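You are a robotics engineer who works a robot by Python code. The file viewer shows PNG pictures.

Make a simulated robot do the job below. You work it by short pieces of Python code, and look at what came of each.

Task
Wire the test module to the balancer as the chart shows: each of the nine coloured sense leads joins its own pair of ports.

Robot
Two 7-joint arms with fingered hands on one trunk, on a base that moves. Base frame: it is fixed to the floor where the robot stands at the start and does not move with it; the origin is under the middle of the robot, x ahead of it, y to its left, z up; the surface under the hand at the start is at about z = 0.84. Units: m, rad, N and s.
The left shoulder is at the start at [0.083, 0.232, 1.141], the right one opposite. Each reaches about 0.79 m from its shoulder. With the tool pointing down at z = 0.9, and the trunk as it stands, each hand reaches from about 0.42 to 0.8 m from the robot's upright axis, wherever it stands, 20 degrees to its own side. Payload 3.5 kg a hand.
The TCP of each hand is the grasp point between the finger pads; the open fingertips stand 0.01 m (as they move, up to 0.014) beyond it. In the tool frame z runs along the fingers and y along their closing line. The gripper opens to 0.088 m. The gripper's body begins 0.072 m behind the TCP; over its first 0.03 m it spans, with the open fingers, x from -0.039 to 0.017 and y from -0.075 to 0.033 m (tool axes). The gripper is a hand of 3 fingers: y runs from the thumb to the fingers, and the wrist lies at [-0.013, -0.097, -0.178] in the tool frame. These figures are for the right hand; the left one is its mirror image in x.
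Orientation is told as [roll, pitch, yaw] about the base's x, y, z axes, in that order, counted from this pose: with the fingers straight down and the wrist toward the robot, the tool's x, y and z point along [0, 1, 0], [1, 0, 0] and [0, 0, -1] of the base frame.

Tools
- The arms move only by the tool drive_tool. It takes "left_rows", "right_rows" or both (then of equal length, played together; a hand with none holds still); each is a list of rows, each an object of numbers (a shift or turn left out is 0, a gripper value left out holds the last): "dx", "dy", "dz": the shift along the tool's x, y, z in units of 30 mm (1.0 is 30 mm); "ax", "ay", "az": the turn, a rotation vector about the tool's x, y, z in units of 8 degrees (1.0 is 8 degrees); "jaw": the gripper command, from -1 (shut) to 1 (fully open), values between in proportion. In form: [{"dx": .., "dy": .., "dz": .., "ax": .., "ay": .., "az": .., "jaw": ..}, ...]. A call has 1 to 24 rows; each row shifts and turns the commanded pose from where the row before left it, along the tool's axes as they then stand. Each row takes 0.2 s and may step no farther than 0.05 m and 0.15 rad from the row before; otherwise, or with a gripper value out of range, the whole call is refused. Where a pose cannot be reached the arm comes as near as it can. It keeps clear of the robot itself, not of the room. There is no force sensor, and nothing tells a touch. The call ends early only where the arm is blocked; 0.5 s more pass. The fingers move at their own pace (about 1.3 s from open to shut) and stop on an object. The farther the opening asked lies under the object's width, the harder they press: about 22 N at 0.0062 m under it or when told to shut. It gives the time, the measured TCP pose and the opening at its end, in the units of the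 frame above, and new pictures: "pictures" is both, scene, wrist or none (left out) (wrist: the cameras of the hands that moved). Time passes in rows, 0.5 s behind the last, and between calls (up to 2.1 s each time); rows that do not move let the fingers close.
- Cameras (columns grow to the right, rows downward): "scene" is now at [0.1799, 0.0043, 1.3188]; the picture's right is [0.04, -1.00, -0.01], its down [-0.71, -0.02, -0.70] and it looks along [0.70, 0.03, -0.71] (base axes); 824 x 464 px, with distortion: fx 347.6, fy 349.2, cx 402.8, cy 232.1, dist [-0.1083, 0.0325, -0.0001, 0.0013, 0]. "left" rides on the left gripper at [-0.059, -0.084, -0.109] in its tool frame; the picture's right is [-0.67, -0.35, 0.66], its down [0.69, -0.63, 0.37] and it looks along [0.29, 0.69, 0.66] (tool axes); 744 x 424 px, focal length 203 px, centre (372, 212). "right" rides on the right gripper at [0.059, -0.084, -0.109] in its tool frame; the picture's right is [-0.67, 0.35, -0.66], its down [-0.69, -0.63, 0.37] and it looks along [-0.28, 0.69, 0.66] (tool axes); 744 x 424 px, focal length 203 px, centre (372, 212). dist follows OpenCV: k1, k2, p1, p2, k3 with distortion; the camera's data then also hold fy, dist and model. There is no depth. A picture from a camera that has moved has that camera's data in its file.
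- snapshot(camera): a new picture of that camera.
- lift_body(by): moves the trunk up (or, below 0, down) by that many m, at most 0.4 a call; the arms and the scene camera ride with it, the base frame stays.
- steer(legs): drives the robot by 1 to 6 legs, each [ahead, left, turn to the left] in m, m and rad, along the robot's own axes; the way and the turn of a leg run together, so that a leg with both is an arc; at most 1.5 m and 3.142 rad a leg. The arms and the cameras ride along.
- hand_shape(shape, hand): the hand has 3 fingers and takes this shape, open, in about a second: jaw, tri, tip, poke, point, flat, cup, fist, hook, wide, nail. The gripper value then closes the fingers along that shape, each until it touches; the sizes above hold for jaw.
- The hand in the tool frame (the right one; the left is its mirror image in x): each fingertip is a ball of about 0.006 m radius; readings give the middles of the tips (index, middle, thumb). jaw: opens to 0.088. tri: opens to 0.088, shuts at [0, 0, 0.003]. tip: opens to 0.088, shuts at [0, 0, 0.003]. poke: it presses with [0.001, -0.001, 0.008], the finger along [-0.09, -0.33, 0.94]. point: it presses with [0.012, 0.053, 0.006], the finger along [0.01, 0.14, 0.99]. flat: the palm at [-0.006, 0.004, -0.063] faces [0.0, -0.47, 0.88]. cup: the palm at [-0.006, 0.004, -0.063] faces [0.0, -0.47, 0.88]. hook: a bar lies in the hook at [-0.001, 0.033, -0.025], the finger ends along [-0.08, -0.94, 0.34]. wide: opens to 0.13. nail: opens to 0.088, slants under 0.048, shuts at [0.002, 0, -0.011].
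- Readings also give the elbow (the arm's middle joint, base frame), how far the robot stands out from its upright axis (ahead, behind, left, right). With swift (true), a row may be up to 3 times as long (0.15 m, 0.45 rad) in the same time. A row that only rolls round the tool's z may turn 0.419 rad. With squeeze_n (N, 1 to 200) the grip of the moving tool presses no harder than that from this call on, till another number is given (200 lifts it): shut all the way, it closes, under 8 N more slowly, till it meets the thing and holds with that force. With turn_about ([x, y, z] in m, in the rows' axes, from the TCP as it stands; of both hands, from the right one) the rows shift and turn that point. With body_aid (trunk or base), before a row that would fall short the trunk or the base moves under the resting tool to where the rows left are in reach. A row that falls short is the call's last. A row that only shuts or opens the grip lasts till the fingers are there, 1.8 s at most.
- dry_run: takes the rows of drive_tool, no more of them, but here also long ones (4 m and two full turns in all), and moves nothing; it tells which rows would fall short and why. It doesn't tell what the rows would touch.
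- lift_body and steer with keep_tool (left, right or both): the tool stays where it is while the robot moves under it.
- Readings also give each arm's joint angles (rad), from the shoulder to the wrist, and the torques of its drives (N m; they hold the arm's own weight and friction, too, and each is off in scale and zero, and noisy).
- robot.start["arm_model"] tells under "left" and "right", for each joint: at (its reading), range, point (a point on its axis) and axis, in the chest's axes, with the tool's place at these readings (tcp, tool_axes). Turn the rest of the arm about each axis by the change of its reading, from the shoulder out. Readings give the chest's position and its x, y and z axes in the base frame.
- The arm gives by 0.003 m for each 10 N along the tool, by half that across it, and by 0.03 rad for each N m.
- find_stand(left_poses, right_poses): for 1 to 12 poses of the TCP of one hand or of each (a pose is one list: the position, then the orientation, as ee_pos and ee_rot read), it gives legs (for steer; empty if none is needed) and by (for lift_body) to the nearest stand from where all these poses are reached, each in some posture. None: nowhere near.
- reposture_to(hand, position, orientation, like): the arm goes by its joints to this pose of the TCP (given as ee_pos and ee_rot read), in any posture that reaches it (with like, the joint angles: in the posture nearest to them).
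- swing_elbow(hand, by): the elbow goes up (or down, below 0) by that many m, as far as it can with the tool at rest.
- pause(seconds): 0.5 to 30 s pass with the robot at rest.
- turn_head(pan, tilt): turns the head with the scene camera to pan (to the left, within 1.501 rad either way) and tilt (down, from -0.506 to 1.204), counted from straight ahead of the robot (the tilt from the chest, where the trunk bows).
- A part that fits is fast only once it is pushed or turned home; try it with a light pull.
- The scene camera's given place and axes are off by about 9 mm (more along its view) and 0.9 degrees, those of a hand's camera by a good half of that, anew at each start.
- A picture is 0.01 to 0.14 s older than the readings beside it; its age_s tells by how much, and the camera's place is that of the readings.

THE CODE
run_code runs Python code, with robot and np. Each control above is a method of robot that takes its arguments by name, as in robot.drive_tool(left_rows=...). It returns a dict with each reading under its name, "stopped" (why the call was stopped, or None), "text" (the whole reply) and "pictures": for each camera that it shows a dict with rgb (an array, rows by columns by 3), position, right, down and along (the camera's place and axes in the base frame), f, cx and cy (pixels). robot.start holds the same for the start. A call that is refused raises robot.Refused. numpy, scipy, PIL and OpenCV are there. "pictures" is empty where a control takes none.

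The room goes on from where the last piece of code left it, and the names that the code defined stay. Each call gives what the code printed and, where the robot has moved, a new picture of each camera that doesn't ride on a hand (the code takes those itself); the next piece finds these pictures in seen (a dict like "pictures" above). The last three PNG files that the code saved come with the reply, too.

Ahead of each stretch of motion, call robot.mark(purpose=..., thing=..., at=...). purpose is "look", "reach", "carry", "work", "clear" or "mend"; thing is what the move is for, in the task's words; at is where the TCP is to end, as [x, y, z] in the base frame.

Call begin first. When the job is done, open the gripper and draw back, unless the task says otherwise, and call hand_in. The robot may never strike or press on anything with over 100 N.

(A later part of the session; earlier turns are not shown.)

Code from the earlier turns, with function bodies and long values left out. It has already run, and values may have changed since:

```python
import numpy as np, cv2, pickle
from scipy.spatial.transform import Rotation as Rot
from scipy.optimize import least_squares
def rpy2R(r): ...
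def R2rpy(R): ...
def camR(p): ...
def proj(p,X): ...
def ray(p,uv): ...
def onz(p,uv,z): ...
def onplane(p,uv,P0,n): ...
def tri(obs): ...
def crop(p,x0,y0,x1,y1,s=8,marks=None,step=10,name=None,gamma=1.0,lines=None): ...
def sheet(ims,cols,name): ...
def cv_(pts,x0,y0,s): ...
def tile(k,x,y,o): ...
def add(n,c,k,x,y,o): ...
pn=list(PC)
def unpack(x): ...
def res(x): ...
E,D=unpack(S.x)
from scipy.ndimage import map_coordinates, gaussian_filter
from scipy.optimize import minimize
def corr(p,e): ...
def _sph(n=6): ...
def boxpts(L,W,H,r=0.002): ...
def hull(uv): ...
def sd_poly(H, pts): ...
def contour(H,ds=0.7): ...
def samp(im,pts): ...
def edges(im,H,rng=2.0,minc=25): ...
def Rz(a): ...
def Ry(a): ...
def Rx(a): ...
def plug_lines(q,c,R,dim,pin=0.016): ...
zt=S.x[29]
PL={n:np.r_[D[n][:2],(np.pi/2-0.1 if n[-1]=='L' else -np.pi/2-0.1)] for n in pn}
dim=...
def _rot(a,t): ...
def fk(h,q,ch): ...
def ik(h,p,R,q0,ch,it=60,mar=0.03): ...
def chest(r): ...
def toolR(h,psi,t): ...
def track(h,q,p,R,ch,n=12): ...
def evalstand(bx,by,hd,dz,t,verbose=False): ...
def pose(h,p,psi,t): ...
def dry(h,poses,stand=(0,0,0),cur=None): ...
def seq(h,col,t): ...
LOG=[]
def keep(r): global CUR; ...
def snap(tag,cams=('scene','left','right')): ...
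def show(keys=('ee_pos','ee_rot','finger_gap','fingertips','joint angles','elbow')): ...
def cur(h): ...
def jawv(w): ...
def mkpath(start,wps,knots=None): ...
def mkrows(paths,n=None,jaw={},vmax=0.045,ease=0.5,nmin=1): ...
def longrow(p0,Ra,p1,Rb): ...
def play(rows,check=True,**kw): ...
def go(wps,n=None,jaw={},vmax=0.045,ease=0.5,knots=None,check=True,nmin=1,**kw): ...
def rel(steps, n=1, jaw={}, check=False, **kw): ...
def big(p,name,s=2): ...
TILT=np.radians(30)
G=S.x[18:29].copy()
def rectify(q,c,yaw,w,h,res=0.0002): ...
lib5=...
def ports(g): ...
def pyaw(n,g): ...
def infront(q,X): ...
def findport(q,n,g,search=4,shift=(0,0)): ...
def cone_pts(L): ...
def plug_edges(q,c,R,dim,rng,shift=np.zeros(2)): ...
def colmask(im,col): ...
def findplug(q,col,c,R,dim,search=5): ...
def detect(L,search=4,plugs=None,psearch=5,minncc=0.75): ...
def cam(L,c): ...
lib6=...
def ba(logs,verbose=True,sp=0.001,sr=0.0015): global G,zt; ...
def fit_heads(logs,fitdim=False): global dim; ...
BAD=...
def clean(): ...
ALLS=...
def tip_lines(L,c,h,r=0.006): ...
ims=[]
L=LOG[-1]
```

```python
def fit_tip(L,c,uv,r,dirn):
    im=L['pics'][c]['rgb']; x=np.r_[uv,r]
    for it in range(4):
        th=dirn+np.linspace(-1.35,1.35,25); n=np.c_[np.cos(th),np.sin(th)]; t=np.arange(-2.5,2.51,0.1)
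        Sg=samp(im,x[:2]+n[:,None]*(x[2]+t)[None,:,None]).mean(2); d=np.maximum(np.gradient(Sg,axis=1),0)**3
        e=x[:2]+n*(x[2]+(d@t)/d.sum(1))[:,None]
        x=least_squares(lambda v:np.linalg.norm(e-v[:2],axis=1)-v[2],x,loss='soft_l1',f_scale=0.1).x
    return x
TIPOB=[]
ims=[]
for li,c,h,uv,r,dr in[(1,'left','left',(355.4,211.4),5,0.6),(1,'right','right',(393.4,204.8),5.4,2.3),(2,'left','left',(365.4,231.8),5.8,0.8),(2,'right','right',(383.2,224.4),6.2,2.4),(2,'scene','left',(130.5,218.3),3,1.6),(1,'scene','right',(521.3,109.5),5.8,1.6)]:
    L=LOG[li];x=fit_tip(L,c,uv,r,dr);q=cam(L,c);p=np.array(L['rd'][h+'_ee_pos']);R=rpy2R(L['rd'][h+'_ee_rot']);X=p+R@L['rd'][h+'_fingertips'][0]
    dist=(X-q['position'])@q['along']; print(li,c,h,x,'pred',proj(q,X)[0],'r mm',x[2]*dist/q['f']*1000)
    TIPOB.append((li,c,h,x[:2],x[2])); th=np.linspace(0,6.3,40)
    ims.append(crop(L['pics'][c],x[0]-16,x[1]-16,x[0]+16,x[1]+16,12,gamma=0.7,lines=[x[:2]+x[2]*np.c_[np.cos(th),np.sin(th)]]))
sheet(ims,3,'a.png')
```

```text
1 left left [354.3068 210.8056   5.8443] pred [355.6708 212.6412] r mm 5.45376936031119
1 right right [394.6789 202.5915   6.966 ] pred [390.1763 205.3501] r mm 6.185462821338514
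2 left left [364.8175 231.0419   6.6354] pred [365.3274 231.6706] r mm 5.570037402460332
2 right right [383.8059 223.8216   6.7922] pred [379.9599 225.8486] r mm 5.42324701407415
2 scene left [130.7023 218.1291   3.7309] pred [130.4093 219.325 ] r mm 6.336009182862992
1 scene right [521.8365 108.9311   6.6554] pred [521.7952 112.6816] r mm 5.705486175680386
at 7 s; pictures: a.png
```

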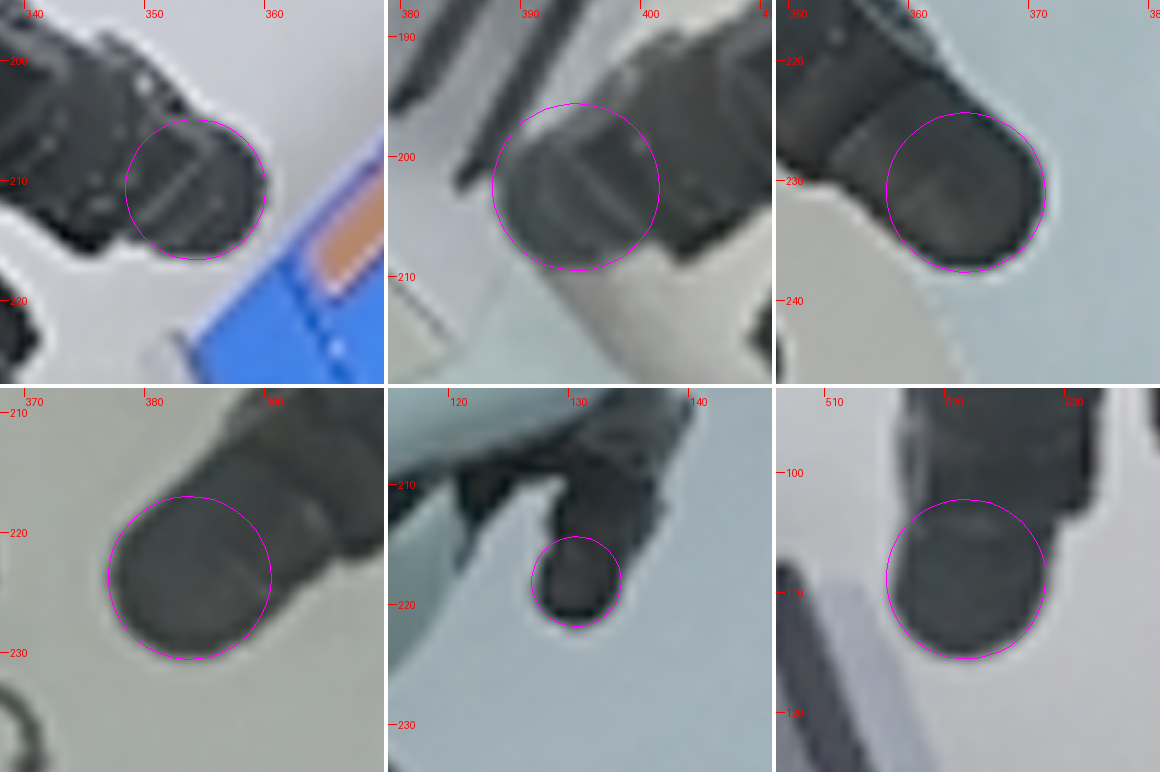

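```python
TIPOB[1]=(1,'right','right',np.array([393.95,203.4]),5.85)
lib6=open('lib6.py').read()
lib6=lib6.replace("def ba(",r'''MNT={'left':(np.array([-0.059,-0.0845,-0.110]),Rot.from_rotvec(np.radians([-41.66,-46.86,-130.79])).as_matrix()),'right':(np.array([0.059,-0.0845,-0.110]),Rot.from_rotvec(np.radians([-41.66,46.86,130.79])).as_matrix())}
def tool(L,h): return np.array(L['rd'][h+'_ee_pos']),rpy2R(L['rd'][h+'_ee_rot'])
def raw(L,c):
    if c=='scene': return L['pics'][c]
    p,R=tool(L,c); q=dict(L['pics'][c]); q['position']=p+R@MNT[c][0]; q['right'],q['down'],q['along']=(R@MNT[c][1]).T; return q
def cam(L,c): return corr(corr(raw(L,c),E[c]),L.get('e',{}).get(c,np.zeros(6)))
DT=np.zeros(3)
def ba(''')
lib6=lib6.replace("global G,zt","global G,zt,DT").replace("q=corr(corr(L['pics'][c],x[6*j:6*j+6]),e)","q=corr(corr(raw(L,c),x[6*j:6*j+6]),e)")
lib6=lib6.replace("for L,c in ims])]\n","for L,c in ims]),DT]\n")
lib6=lib6.replace("        return np.r_[((proj(q,X)-U)/w[:,None]).ravel(),e[:3]/sp,e[3:]/sr]",
"""        for li,cc,h,uv,_ in TIPOB:
            if LOG[li] is L and cc==c:
                p,R=tool(L,h); X.append(p+R@(np.array(L['rd'][h+'_fingertips'][0])+x[-3:]*[1 if h=='right' else -1,1,1])); U.append(uv); w=np.r_[w,0.7]
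        k=1 if c=='scene' else 0.5
        return np.r_[((proj(q,X)-U)/w[:,None]).ravel(),e[:3]/sp/k,e[3:]/sr/(0.7)]""")
lib6=lib6.replace("x[15:18]/0.005]","x[15:18]/0.005,x[-3:]/[0.0005,0.0005,0.001]]").replace("off[-1]+18","off[-1]+21").replace("J[-18:,:18]=np.diag(pri(np.ones(18))); return J","d=pri(np.ones(21)); J[-21:-3,:18]=np.diag(d[:18]); J[-3:,-3:]=np.diag(d[18:]); return J")
lib6=lib6.replace("for a in(0,1)]\n","for a in(0,1)]+[len(x)-3,len(x)-2,len(x)-1]\n").replace("G=x[18:29]; zt=x[29]","G=x[18:29]; zt=x[29]; DT=x[-3:]").replace("print('G',G,zt)","print('G',G,zt,DT)")
open('lib6.py','w').write(lib6); exec(lib6)
ba(LOG)
for n in ['yellowL','yellowR']: print(n,PL[n][:2],np.degrees(PL[n][2]).round(1))
for li,c,h,uv,_ in TIPOB:
    L=LOG[li];p,R=tool(L,h);print(c,h,proj(cam(L,c),p+R@L['rd'][h+'_fingertips'][0])[0]-uv)
```

```text
rms 0.42030140380055026
{'scene': array([ -2.8,  -1.8,   6.3, -11. ,  -5. ,  13.3]), 'left': array([ 1.4, -2.8, -5.2, -2.8, 12.5,  0.9]), 'right': array([-6.3,  3.7,  2.1, -6.3, -2.7, -4.7])}
G [ 0.8204  0.2494  0.8891 -0.0907  0.035   0.769  -0.0701  0.9349  0.8829 -0.1137  0.042 ] 0.8415278385908611 [ 0.0001  0.0001 -0.0006]
sd [1.  1.3 1.1 1.6 1.3 1.1 0.8 0.8 0.9 1.4 1.4 1.3 0.8 0.7 0.9 1.4 1.3 1.1 1.1 0.4 0.8 1.4 0.  1.1 0.4 0.7 0.8 1.6 0.1 0.8]
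  start scene [-0.3 -0.3  0.5 -0.3 -0.  -0. ] rms 0.27
  start left [ 0.2 -0.2  0.4  0.1  0.2 -0.3] rms 0.35
  start right [-0.4 -0.1  0.3 -0.1 -0.3 -0.1] rms 0.36
  stand1 scene [ 0.4  0.3 -0.8  0.3 -0.2  0.3] rms 0.27
  stand1 left [-0.2  0.4 -0.9 -0.5  0.2  0.1] rms 0.55
  stand1 right [ 0.1  0.3 -0.4  0.  -0.2  0.2] rms 0.33
  hover yellow scene [-0.2 -0.1  0.5 -0.1  0.2 -0.1] rms 0.21
  hover yellow left [-0.  -0.3  0.2  0.2 -0.1  0.2] rms 0.53
  hover yellow right [ 0.2 -0.1  0.2 -0.1  0.3 -0.3] rms 0.39
yellowL [0.741  0.5213] 80.3
yellowR [ 0.7098 -0.111 ] -90.7
left left [0.4805 0.4788]
right right [-1.0623  0.2524]
left left [-0.7628  0.08  ]
right right [-0.6581  0.469 ]
scene left [-0.2446  0.5347]
scene right [0.5301 1.0665]
at 7 s; pictures: none, as the robot has not moved
```

```python
dim=np.array([0.027,0.0122,0.0122])
def grasp_pose(h,pl,t=None,back=0.001,hgt=0.007):
    t=TILT if t is None else t
    R=toolR(h,pl[2],t); c=np.r_[pl[:2],zt+hgt]-back*Rz(pl[2])[:,0]
    return c-R@[0,0,0.003],R
gL=grasp_pose('left',PL['yellowL']);gR=grasp_pose('right',PL['yellowR'])
robot.mark(purpose='reach',thing='yellow sense lead, both plugs',at=[float(v) for v in gL[0]])
go({'left':[(gL[0]+[0,0,0.025],gL[1]),gL],'right':[(gR[0]+[0,0,0.025],gR[1]),gR]},n=6,ease=0.9); show()
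pics=snap('at yellow'); L=LOG[-1]
def view_plug(L,c,cc,R,w=40,s=8,h=None,gamma=1):
    q=cam(L,c);u,v=proj(q,cc)[0]
    return crop(q,u-w,v-w,u+w,v+w,s,step=20,lines=plug_lines(q,cc,R,dim,0.015)+(tip_lines(L,c,h) if h else []),gamma=gamma)
sheet([view_plug(L,h,np.r_[PL[n][:2],zt+0.006],Rz(PL[n][2]),50,8,h) for h,n in(('left','yellowL'),('right','yellowR'))],2,'a.png')
```

```text
left rows 6 err mm [-2.3  0.4  0.6] deg [-0.17  0.2  -0.14] gap 0.0331
right rows 6 err mm [ 0.8 -1.6  1.8] deg [-0.48  0.18 -0.13] gap 0.0337
left {'ee_pos': [0.7383, 0.5192, 0.8517], 'ee_rot': [0.52, 0.003, -0.171], 'finger_gap': 0.0331, 'fingertips': [[-0.0005, 0.0229, 0.0018], [0.0077, -0.0026, -0.0398], [-0.0003, -0.0243, 0.0042]], 'joint angles': [0.908, 1.459, -1.012, 1.6, 0.979, -0.995, 0.815], 'elbow': [0.3706, 0.5502, 1.1078]}
right {'ee_pos': [0.7107, -0.1101, 0.8529], 'ee_rot': [-0.532, 0.003, -0.015], 'finger_gap': 0.0337, 'fingertips': [[-0.0002, 0.0227, 0.0033], [-0.0079, -0.0028, -0.0403], [-0.0005, -0.0242, 0.003]], 'joint angles': [1.861, 0.545, -1.941, 1.499, -2.597, 1.496, -2.232], 'elbow': [0.4788, -0.2342, 1.173]}
t 9.0 [0.12, 0.0585, -0.102] [0.1482, 0.0586, 1.1212] [0.642, 0.256, 0.579, 0.324]
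at 9 s; pictures: scene, a.png
```

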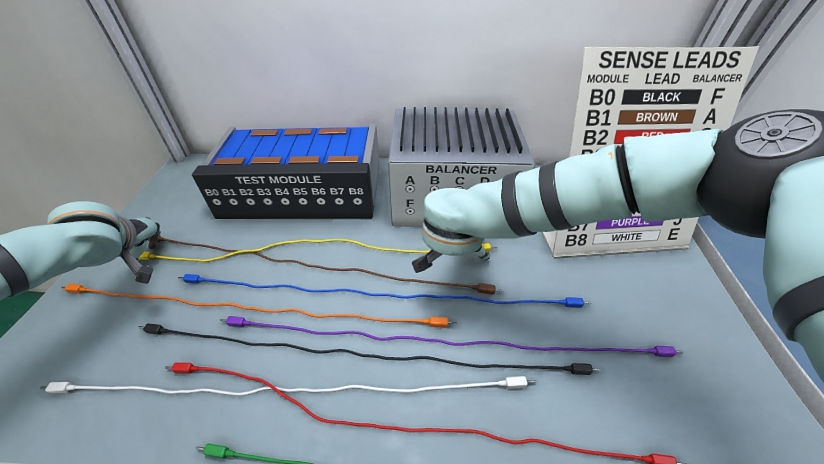

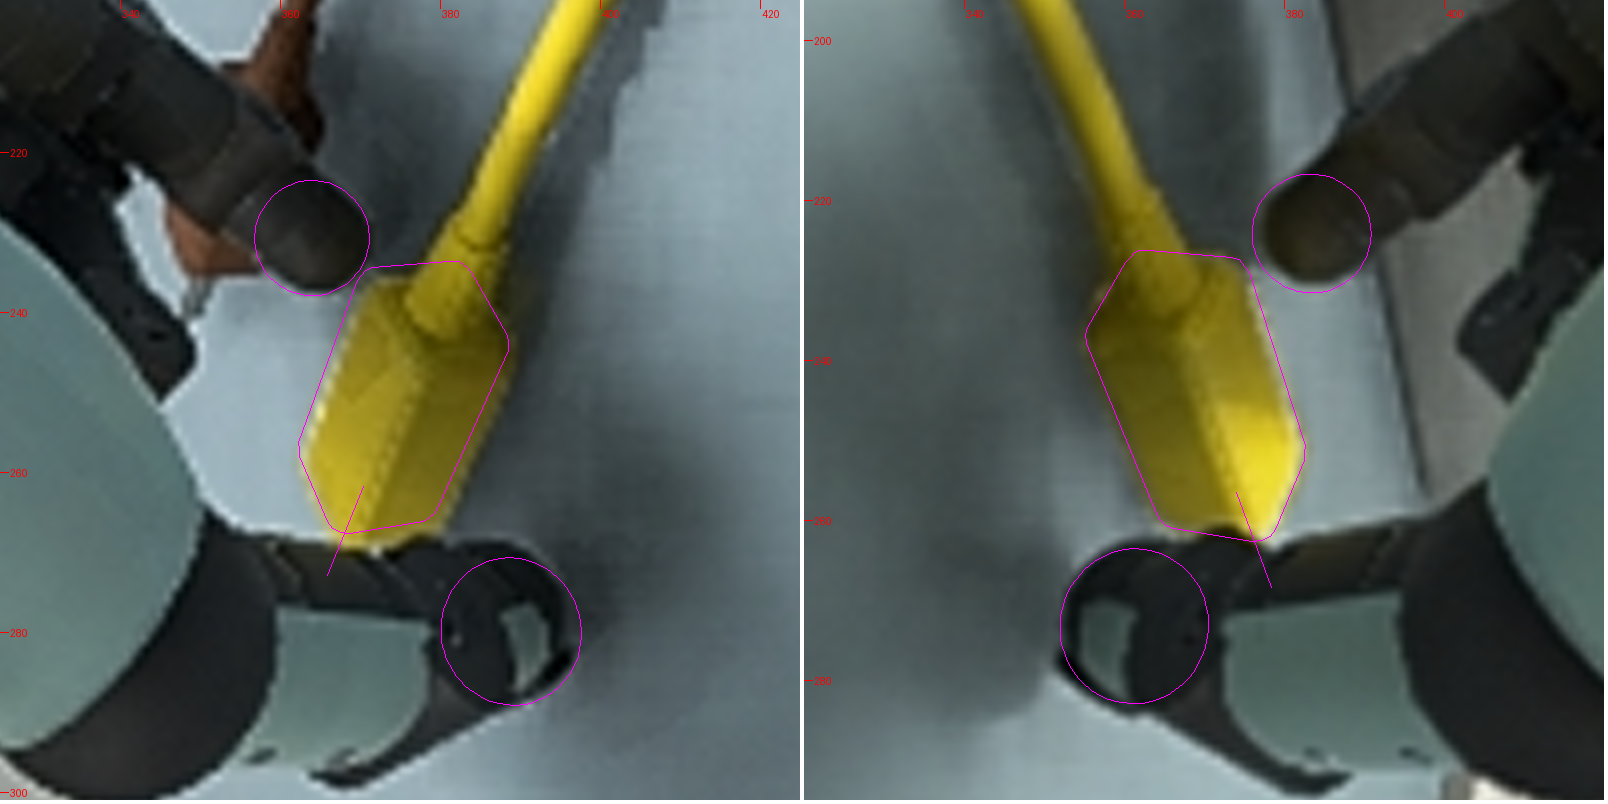

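```python
detect(L,search=3,psearch=3)
for c in L['pics']:
    print(c,' '.join('%s %.2f(%.1f %.1f)'%(n,f[1],*f[2]) for n,f in L['po'][c].items()))
    print('     ',' '.join('%s %.2f(%.1f %.1f)%.2f'%(n,f[1],*f[2],f[3]) for n,f in L['pl'][c].items()))
BAD[('at yellow','scene')]=['yellowL','brownL','yellowR','whiteR'];BAD[('at yellow','left')]=['brownL']
clean(); ba(LOG,sp=0.0015)
def tool_est(L,h):
    # tool pose implied by the fitted camera pose
    q=cam(L,h); p0,R0_=tool(L,h); q0=corr(raw(L,h),E[h])
    Rc=camR(q)@camR(q0).T; return q['position']+Rc@(p0-q0['position']),Rc@R0_
for h,n in(('left','yellowL'),('right','yellowR')):
    p,R=tool_est(L,h); pc=p+R@[0,0,0.003]; print(h,p-tool(L,h)[0],'pinch in plug frame',Rz(PL[n][2]).T@(pc-np.r_[PL[n][:2],zt]), 'reported cam - raw',L['pics'][h]['position']-raw(L,h)['position'])
```

```text
scene B0 0.98(-0.2 -0.0) B1 0.98(-0.2 0.0) B2 0.98(-0.1 0.0) B3 0.98(-0.2 -0.0) B4 0.97(-0.2 -0.1) B5 0.97(-0.1 -0.1) B6 0.97(-0.1 -0.1) B7 0.98(-0.1 -0.0) B8 0.98(-0.1 -0.0) A 0.88(-0.0 0.0) F 0.90(-0.1 -0.0)
      brownR 0.84(-0.1 0.0)0.13 yellowL 0.73(-0.3 0.2)0.11 blueL 0.97(-0.2 0.0)0.11 blueR 0.99(0.0 0.0)0.14 orangeL 0.88(-0.2 0.1)0.10 orangeR 0.85(0.0 0.2)0.09 purpleL 0.97(-0.2 0.1)0.20 purpleR 0.96(-0.0 0.1)0.14 blackL 0.97(-0.3 -0.0)0.10 blackR 0.97(-0.0 0.2)0.11 redL 0.94(-0.2 0.1)0.09 whiteL 0.62(-0.5 0.1)0.09 whiteR 0.77(0.2 -0.7)0.84 greenL 0.98(-0.2 0.2)0.16
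left B0 0.97(0.5 -0.7)
      yellowL 0.96(1.0 1.8)0.17
right B 0.85(-1.5 1.0) C 0.87(-1.2 0.7) G 0.85(-0.8 0.8) H 0.87(-0.8 0.5)
      yellowR 0.89(-0.5 0.3)0.29
rms 0.39641677058715524
{'scene': array([ -2.8,  -1.7,   6.3, -10.8,  -4.9,  13.2]), 'left': array([ 1.2, -2.9, -5. , -2.9, 12.7,  0.7]), 'right': array([-6.2,  3.7,  1.9, -6. , -2.3, -4.8])}
G [ 0.8203  0.2494  0.8893 -0.0904  0.035   0.769  -0.0701  0.9349  0.883  -0.1134  0.042 ] 0.8415937212032991 [ 0.0001  0.0001 -0.0006]
sd [1.1 1.3 1.2 1.5 1.2 1.1 0.8 0.8 1.  1.4 1.4 1.3 0.8 0.7 1.  1.4 1.3 1.  1.1 0.4 0.8 1.5 0.  1.1 0.4 0.8 0.8 1.6 0.1 0.8]
  start scene [-0.3 -0.3  0.4 -0.3 -0.1  0. ] rms 0.27
  start left [ 0.4 -0.2  0.2  0.   0.2 -0.2] rms 0.35
  start right [-0.7  0.1  0.4 -0.1 -0.3 -0.1] rms 0.35
  stand1 scene [ 0.4  0.4 -0.9  0.4 -0.3  0.3] rms 0.25
  stand1 left [-0.   0.6 -1.2 -0.3  0.2  0.1] rms 0.55
  stand1 right [-0.1  0.4 -0.4 -0.  -0.1  0.2] rms 0.33
  hover yellow scene [-0.2 -0.1  0.4 -0.1  0.2 -0.1] rms 0.21
  hover yellow left [ 0.2 -0.2 -0.1  0.2  0.1  0.3] rms 0.54
  hover yellow right [ 0.1 -0.1  0.3 -0.2  0.2 -0.2] rms 0.44
  at yellow scene [-0.  -0.1  0.3 -0.1  0.2 -0. ] rms 0.17
  at yellow left [-0.5 -0.3  0.6  0.  -0.1 -0.2] rms 0.52
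  at yellow right [ 0.4 -0.2 -0.2  0.1  0.1 -0.1] rms 0.47
left [0.0008 0.0001 0.0001] pinch in plug frame [-0.0009  0.0013  0.0076] reported cam - raw [ 0.0021  0.0002 -0.001 ]
right [0.0001 0.0002 0.0004] pinch in plug frame [0.0005 0.001  0.0091] reported cam - raw [0.0004 0.     0.0012]
at 9 s; pictures: none, as the robot has not moved
```

```python
def grip(steps,hands=('left','right')):
    rows={}
    for h in hands:
        v=cur(h)[1].T@np.array(steps.get(h,[0,0,0]),float)/0.03
        rows[h+'_rows']=([dict(dx=float(v[0]),dy=float(v[1]),dz=float(v[2]))] if steps else [])+[dict(jaw=-1.0)]
    return play(rows,False)
grip({'left':Rz(PL['yellowL'][2])@[0,-0.001,-0.0005],'right':Rz(PL['yellowR'][2])@[-0.001,-0.001,-0.002]}); show()
pics=snap('grip yellow'); L=LOG[-1]
sheet([view_plug(L,h,np.r_[PL[n][:2],zt+0.006],Rz(PL[n][2]),50,8,h,0.8) for h,n in(('left','yellowL'),('right','yellowR'))],2,'a.png')
```

```text
left {'ee_pos': [0.7391, 0.5197, 0.85], 'ee_rot': [0.52, 0.003, -0.169], 'finger_gap': 0.0092, 'fingertips': [[-0.0012, 0.0096, 0.0027], [0.0071, -0.0031, -0.0452], [-0.0003, -0.0118, 0.0021]], 'joint angles': [0.909, 1.456, -1.012, 1.595, 0.981, -0.995, 0.812], 'elbow': [0.3732, 0.5541, 1.1048]}
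right {'ee_pos': [0.7098, -0.1091, 0.851], 'ee_rot': [-0.532, 0.003, -0.015], 'finger_gap': 0.0082, 'fingertips': [[0.0011, 0.0094, 0.0029], [-0.0073, -0.0022, -0.0451], [0.0011, -0.0086, 0.0021]], 'joint angles': [1.857, 0.541, -1.941, 1.497, -2.601, 1.496, -2.227], 'elbow': [0.479, -0.2301, 1.1698]}
t 11.0 [0.12, 0.0585, -0.102] [0.1482, 0.0586, 1.1212] [0.634, 0.256, 0.579, 0.324]
at 11 s; pictures: scene, a.png
```

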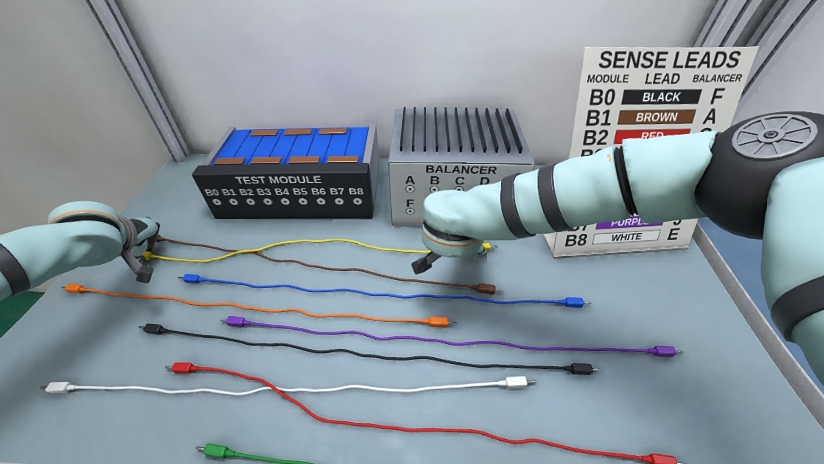

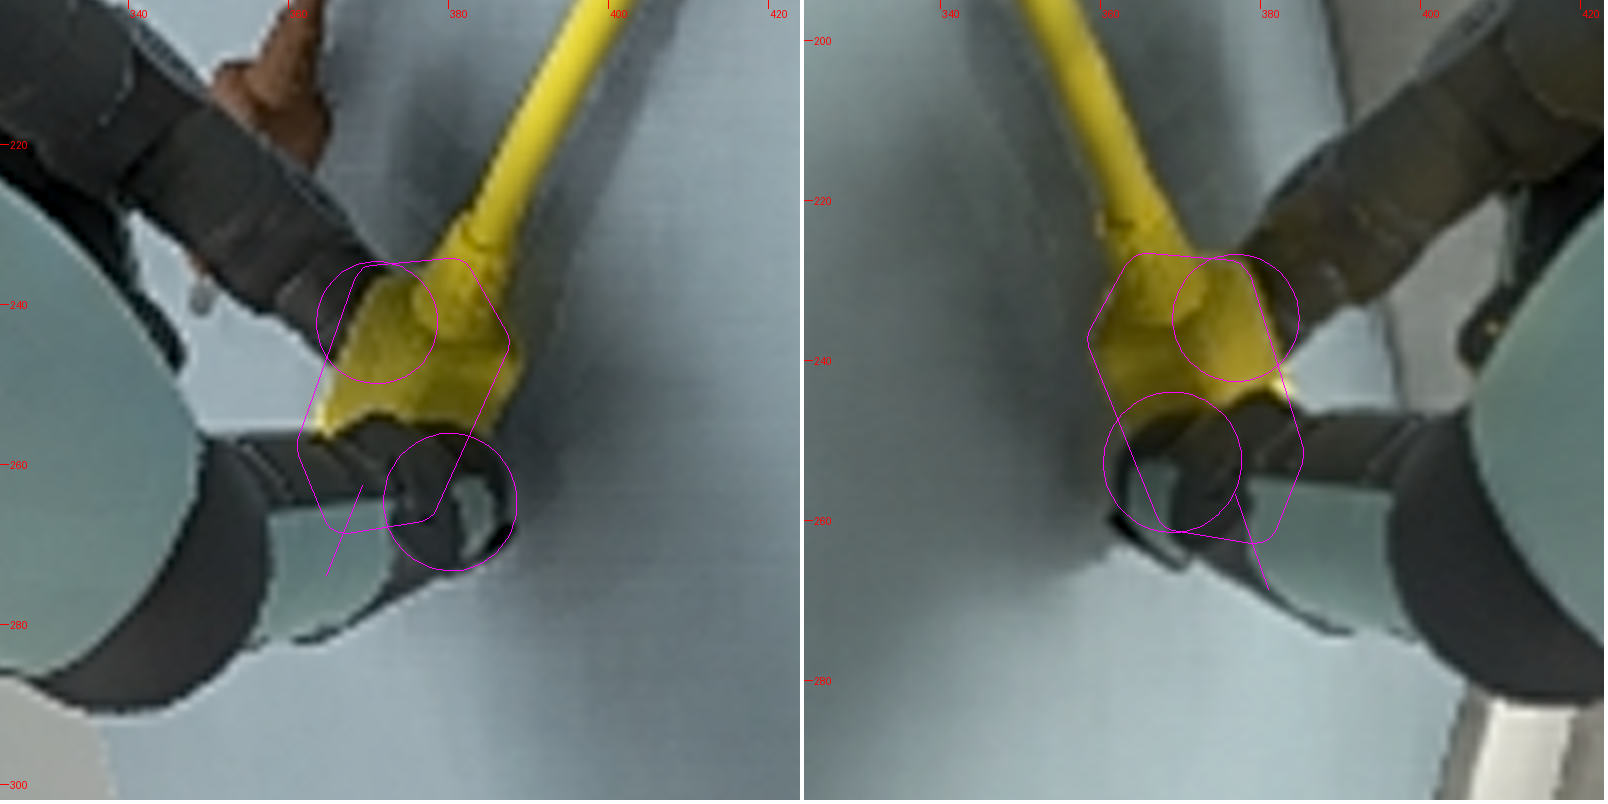

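```python
IH={}
def set_inhand(h,pl,L):
    p,R=tool(L,h); Rp=Rz(pl[2]); c=R.T@(np.r_[pl[:2],zt+0.006]-p); f=np.array(L['rd'][h+'_fingertips']); c[1]=0.0
    IH[h]=(c,R.T@Rp); print(h,'in hand',c)
set_inhand('left',PL['yellowL'],L);set_inhand('right',PL['yellowR'],L)
PIN=0.015; TIPX=dim[0]/2+PIN
def port_frame(n): return ports(G)[n],Rz(pyaw(n,G))
def ins_pose(h,n,gap,roll=0.0):
    c,Rp=port_frame(n); Rp=Rp@Rx(roll); ct,Rt=IH[h]; R=Rp@Rt.T
    return c-Rp[:,0]*(gap+TIPX)-R@ct,R
def between(a,b,s,dp=(0,0,0)):
    return a[0]+(b[0]-a[0])*s+np.array(dp),a[1]@Rot.from_rotvec(Rot.from_matrix(a[1].T@b[1]).as_rotvec()*s).as_matrix()
W={}
for h,n in(('left','B4'),('right','H')):
    a=cur(h);b=ins_pose(h,n,0.015); nrm=port_frame(n)[1][:,0]
    W[h]=[between(a,b,0.02,(0,0,0.04)),between(a,b,0.45,(-0.02,0,0.11)),between(a,b,0.95,-0.02*nrm+[0,0,0.04]),b]
    print(h,[w[0] for w in W[h]])
robot.mark(purpose='carry',thing='yellow sense lead to B4 and H',at=[float(v) for v in W['left'][-1][0]])
go(W,knots=[0,0.14,0.5,0.86,1],ease=0.4); show()
pics=snap('pre yellow'); L=LOG[-1]; big(pics['left'],'left.png');big(pics['right'],'right.png')
```

```text
left in hand [0.0005 0.     0.0031]
right in hand [0.0001 0.     0.0039]
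left [array([0.7398, 0.5144, 0.8908]), array([0.7353, 0.3999, 0.9787]), array([0.7533, 0.2686, 0.9296]), array([0.775 , 0.2535, 0.8917])]
right [array([ 0.7101, -0.1082,  0.8917]), array([ 0.6962, -0.0892,  0.9769]), array([ 0.7034, -0.0649,  0.9246]), array([ 0.7239, -0.065 ,  0.8864])]
left rows 18 err mm [ 0.3 -0.4  1.4] deg [ 0.22 -0.13  0.27] gap 0.0092
right rows 18 err mm [-0.3  1.3 -1. ] deg [ 0.42 -0.34 -0.01] gap 0.0083
left {'ee_pos': [0.7753, 0.2531, 0.8931], 'ee_rot': [0.522, 0.007, -1.657], 'finger_gap': 0.0092, 'fingertips': [[-0.0012, 0.0096, 0.0027], [0.007, -0.0023, -0.0498], [-0.0019, -0.0109, 0.0021]], 'joint angles': [1.107, 1.122, -0.88, 1.408, 2.122, -1.012, -1.169], 'elbow': [0.4448, 0.4868, 1.0682]}
right {'ee_pos': [0.7236, -0.0637, 0.8854], 'ee_rot': [-0.537, -0.005, 1.455], 'finger_gap': 0.0083, 'fingertips': [[0.0011, 0.0094, 0.0029], [-0.0069, -0.002, -0.0492], [0.0022, -0.0099, 0.0012]], 'joint angles': [2.073, 0.738, -2.302, 1.569, -2.232, -0.126, -2.698], 'elbow': [0.4514, -0.2772, 1.2348]}
t 15.3 [0.12, 0.0585, -0.102] [0.1487, 0.0579, 1.1205] [0.641, 0.256, 0.527, 0.371]
at 16 s; pictures: scene, left.png, right.png
```

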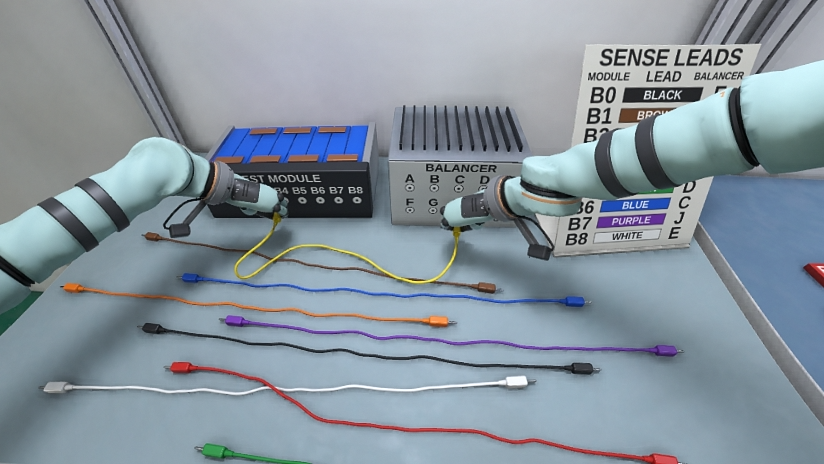

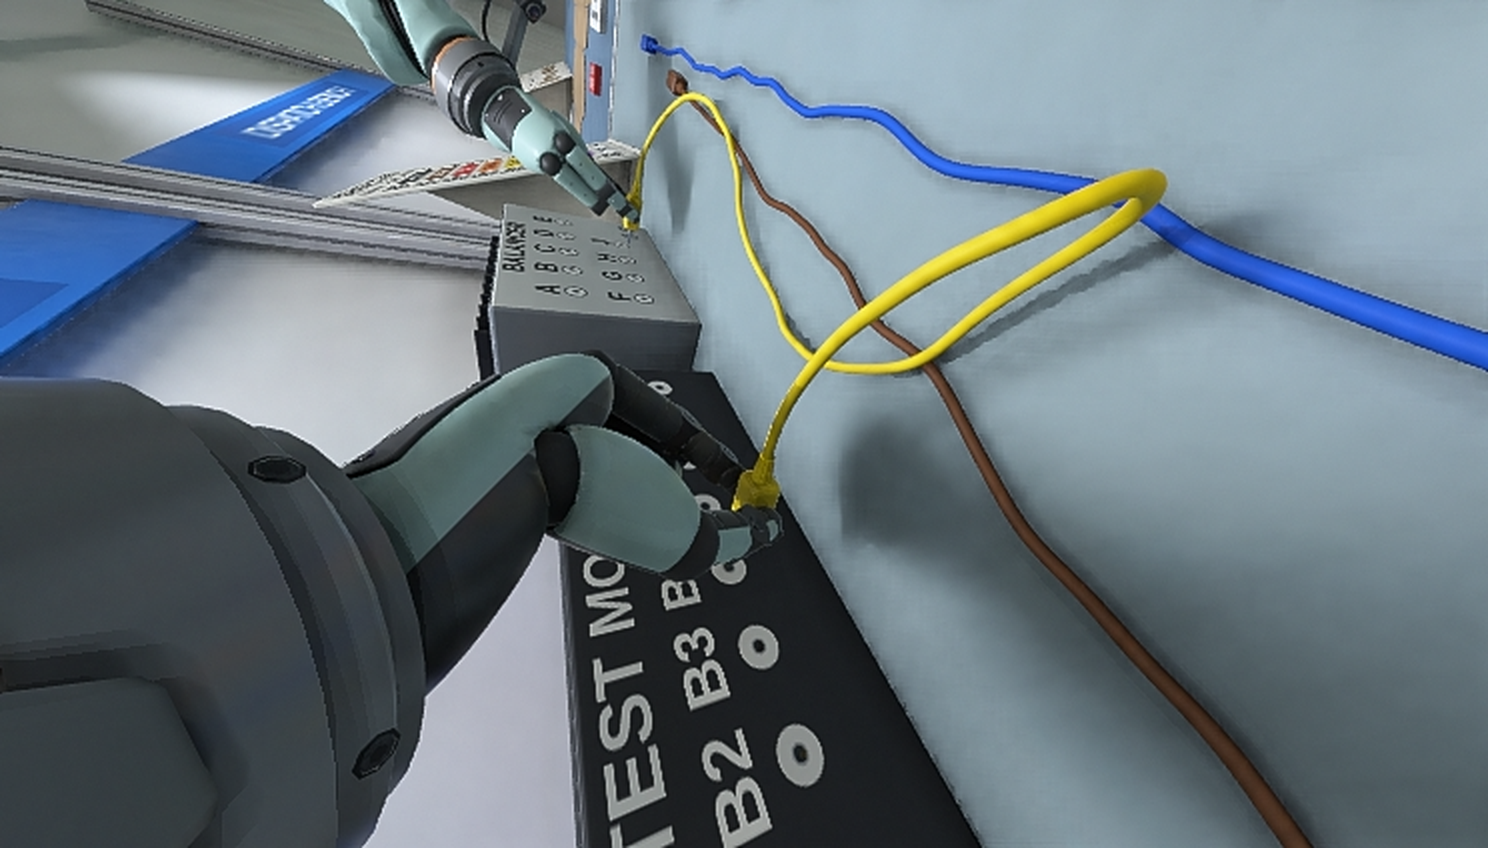

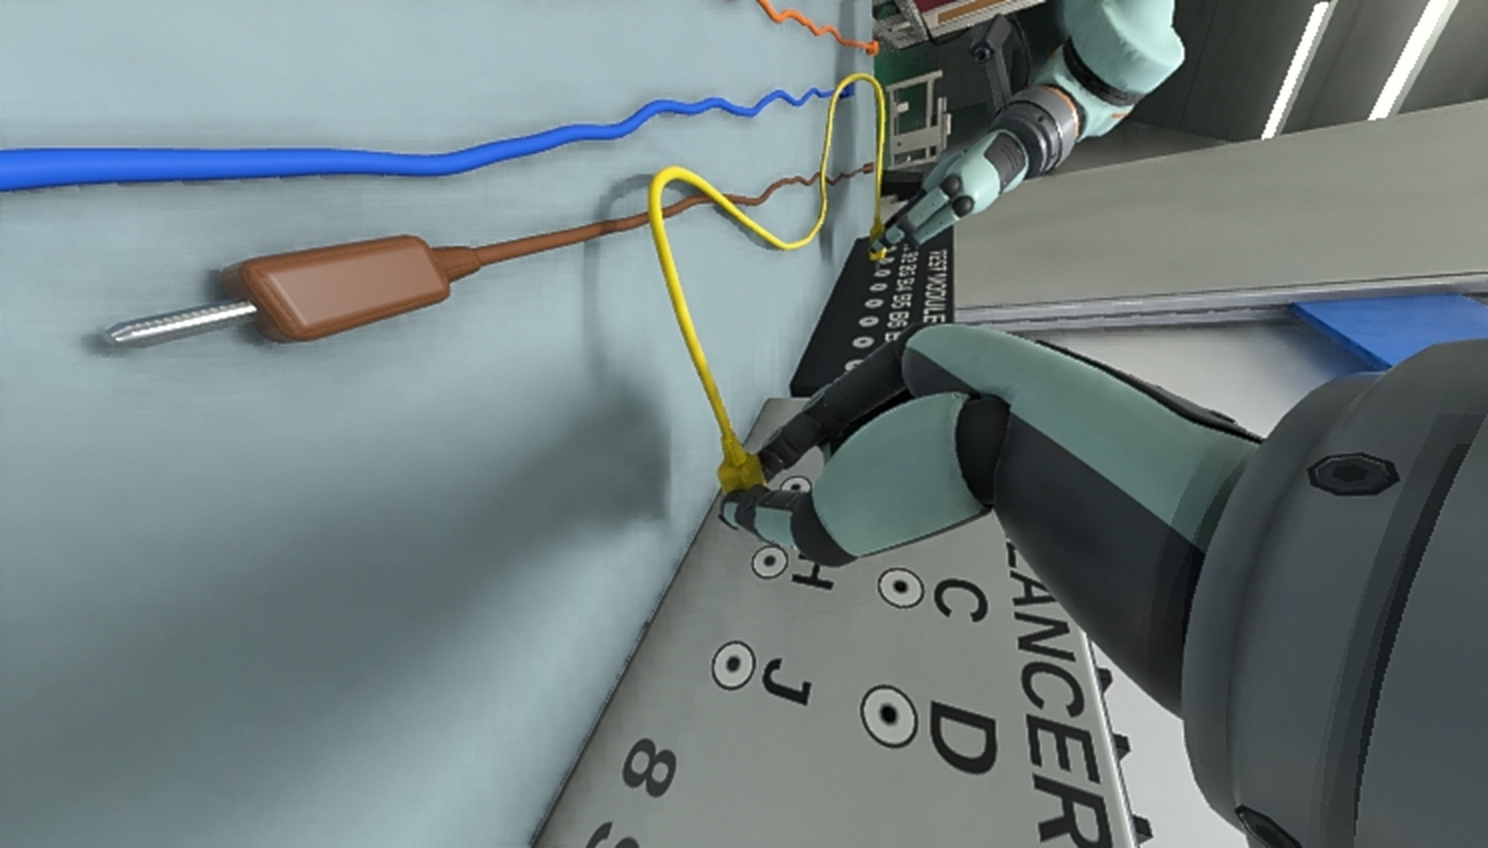

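```python
def rep(L):
    for c in L['po']:
        print(c,' '.join('%s %.2f(%.1f %.1f)'%(n,f[1],*f[2]) for n,f in L['po'][c].items()))
        print('     ',' '.join('%s %.2f(%.1f %.1f)%.2f'%(n,f[1],*f[2],f[3]) for n,f in L['pl'][c].items()))
detect(L,search=4,psearch=3,plugs=[n for n in pn if 'yellow' not in n and n!='whiteR'],minncc=0.8); rep(L)
```

```text
scene B5 0.97(-0.1 0.0) B6 0.97(-0.1 -0.0) B7 0.97(-0.1 0.0) B8 0.97(-0.1 -0.0) A 0.91(-0.1 0.0) B 0.90(-0.1 0.0) C 0.85(-0.0 0.0) F 0.82(-0.0 0.3) G 0.82(-0.1 -0.1)
      brownL 0.86(-0.2 0.1)0.10 brownR 0.80(0.0 -0.0)0.12 blueL 0.98(-0.1 0.0)0.08 blueR 0.99(-0.1 -0.1)0.12 orangeL 0.86(0.0 0.1)0.11 orangeR 0.81(-0.0 -0.1)0.11 purpleL 0.97(-0.1 -0.0)0.27 purpleR 0.95(-0.3 -0.1)0.11 blackL 0.98(0.0 -0.1)0.09 blackR 0.97(-0.1 0.1)0.19 redL 0.92(-0.0 -0.1)0.14 greenL 1.00(-0.0 -0.2)0.16
left B2 0.99(1.2 -2.6) B3 0.99(0.9 -2.2) B4 0.81(1.0 -1.6) B8 0.88(0.9 -1.2) A 0.83(0.4 -1.0) J 0.80(0.5 -0.5)
      brownR 0.65(0.2 -0.1)0.11 blueR 0.87(0.2 0.2)0.15
right B2 0.90(-0.1 -1.0) B3 0.94(-0.2 -1.0) B4 0.96(-0.2 -1.1) B5 0.97(-0.3 -1.1) B6 0.97(-0.3 -1.0) B7 0.98(-0.5 -1.0) C 0.92(-0.6 -0.7) D 0.91(-1.0 -0.3) H 0.91(-1.0 -1.0) J 0.90(-1.3 -0.8)
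      brownL 0.69(1.1 -1.4)0.28 brownR 0.92(-2.7 -3.2)1.01 orangeL 0.79(0.2 -1.4)0.21
at 16 s; pictures: none, as the robot has not moved
```

```python
BAD[('pre yellow','right')]=['brownL','brownR','orangeL']; L['po']['left'].pop('B4'); clean(); ba(LOG,sp=0.0015)
def plug_world(L,h):
    p,R=tool_est(L,h); return p+R@IH[h][0],R@IH[h][1]
def cone_lines(q,c,R):
    H=hull(proj(q,cone_pts(dim[0])@R.T+c)); return [np.vstack([H,H[:1]])]
def views(L,tg,name='a.png',gamma=0.75):
    ims=[]
    for h,n in tg.items():
        cc,R=plug_world(L,h)
        for c in(h,'scene','right' if h=='left' else 'left'):
            if c not in L['pics']: continue
            q=cam(L,c);u,v=proj(q,cc+R[:,0]*0.006)[0]; w,s=(42,7) if c==h else (21,14)
            ims.append(crop(q,u-w,v-w,u+w,v+w,s,step=10,lines=plug_lines(q,cc,R,dim,PIN)+cone_lines(q,cc,R),marks=proj(q,ports(G)[n]),gamma=gamma))
    sheet(ims,3,name)
def offs(L,h,n):
    cc,R=plug_world(L,h); c,Rp=port_frame(n); tip=Rp.T@(cc+R[:,0]*TIPX-c); ax=Rp.T@R[:,0]
    print(h,n,'tip (in,left,up) mm',np.round(tip*1000,2),'yaw,pitch-up deg',np.round(np.degrees(ax[1:]),2)); return tip,ax
views(L,{'left':'B4','right':'H'}); offs(L,'left','B4');offs(L,'right','H')
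```

```text
rms 0.43006858540977877
{'scene': array([ -2.6,  -1.6,   6.1, -11.4,  -5. ,  12.9]), 'left': array([ 1.5, -2.2, -5.2, -2. , 12.4,  0.5]), 'right': array([-6. ,  4. ,  2. , -6.8, -2.9, -5.2])}
G [ 0.82    0.2494  0.8888 -0.0903  0.035   0.7686 -0.0702  0.9348  0.8828 -0.1128  0.042 ] 0.8412704887597542 [ 0.     -0.0001 -0.0003]
sd [1.  1.1 1.  1.3 1.1 1.  0.7 0.6 0.6 1.3 1.1 1.  0.7 0.5 0.7 1.2 0.9 0.9 0.6 0.3 0.7 1.3 0.  0.5 0.3 0.7 0.7 1.4 0.1 0.8]
  start scene [-0.3 -0.3  0.4 -0.3 -0.1  0. ] rms 0.27
  start left [ 0.5 -0.2  0.2 -0.2  0.3 -0.4] rms 0.36
  start right [-0.6 -0.1  0.3  0.2 -0.3 -0.1] rms 0.35
  stand1 scene [ 0.4  0.4 -0.9  0.4 -0.3  0.3] rms 0.25
  stand1 left [ 0.1  0.4 -1.3 -0.7  0.3 -0.1] rms 0.56
  stand1 right [-0.1  0.2 -0.5  0.3 -0.2  0.3] rms 0.35
  hover yellow scene [-0.2 -0.1  0.5 -0.1  0.1 -0.1] rms 0.22
  hover yellow left [ 0.3 -0.5 -0.1  0.2  0.1  0.3] rms 0.68
  hover yellow right [-0.2 -0.1  0.1  0.1  0.1 -0.3] rms 0.42
  at yellow scene [-0.  -0.1  0.4 -0.1  0.1  0. ] rms 0.19
  at yellow left [-0.2 -0.6  0.7  0.1 -0.  -0. ] rms 0.61
  at yellow right [ 0.1 -0.1 -0.5  0.2 -0.  -0. ] rms 0.53
  pre yellow scene [ 0.  -0.  -0.1 -0.1  0.1 -0.1] rms 0.37
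  pre yellow left [-0.6  0.9  0.   0.7 -0.5  0.3] rms 0.83
  pre yellow right [ 0.5  0.3  0.9 -1.4  0.1 -0.2] rms 0.52
left B4 tip (in,left,up) mm [-13.59   0.03   2.51] yaw,pitch-up deg [0.22 0.13]
right H tip (in,left,up) mm [-14.01   1.84  -0.49] yaw,pitch-up deg [-0.11  0.33]
at 16 s; pictures: a.png
```

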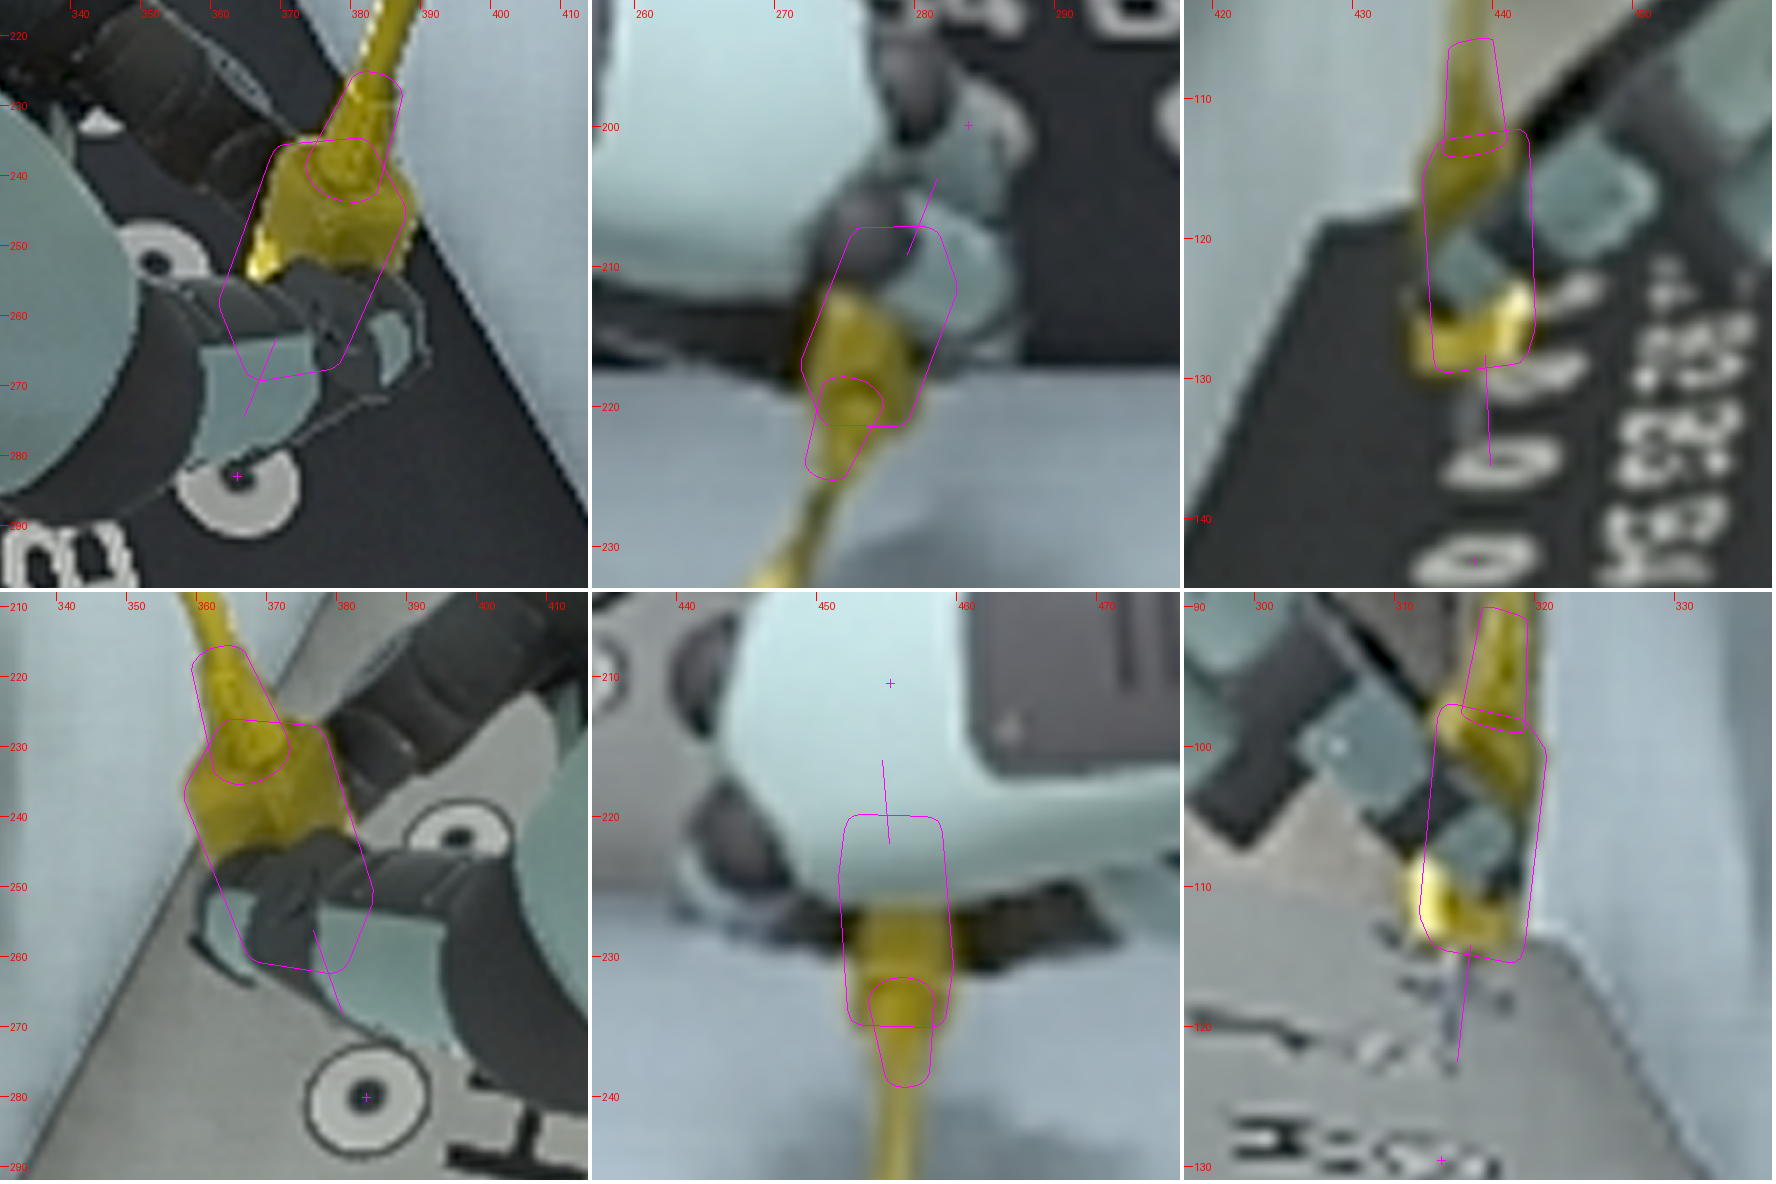

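```python
ims=[]
for L_,c,n,w,s in[(LOG[2],'left','blueL',90,5),(LOG[2],'right','brownR',45,10),(LOG[5],'right','brownR',110,4),(LOG[3],'left','yellowL',30,15)]:
    q=cam(L_,c);cc=np.r_[PL[n][:2],zt+0.006];R=Rz(PL[n][2]); 
    f=findplug(q,n[:-1],cc,R,dim,4); sh=f[2] if f else np.zeros(2)
    u,v=proj(q,cc)[0]
    ims.append(crop(q,u-w,v-w,u+w,v+w,s,step=20,lines=[l+sh for l in plug_lines(q,cc,R,dim,PIN)+cone_lines(q,cc,R)]))
sheet(ims,2,'a.png')
```

```text
at 16 s; pictures: a.png
```

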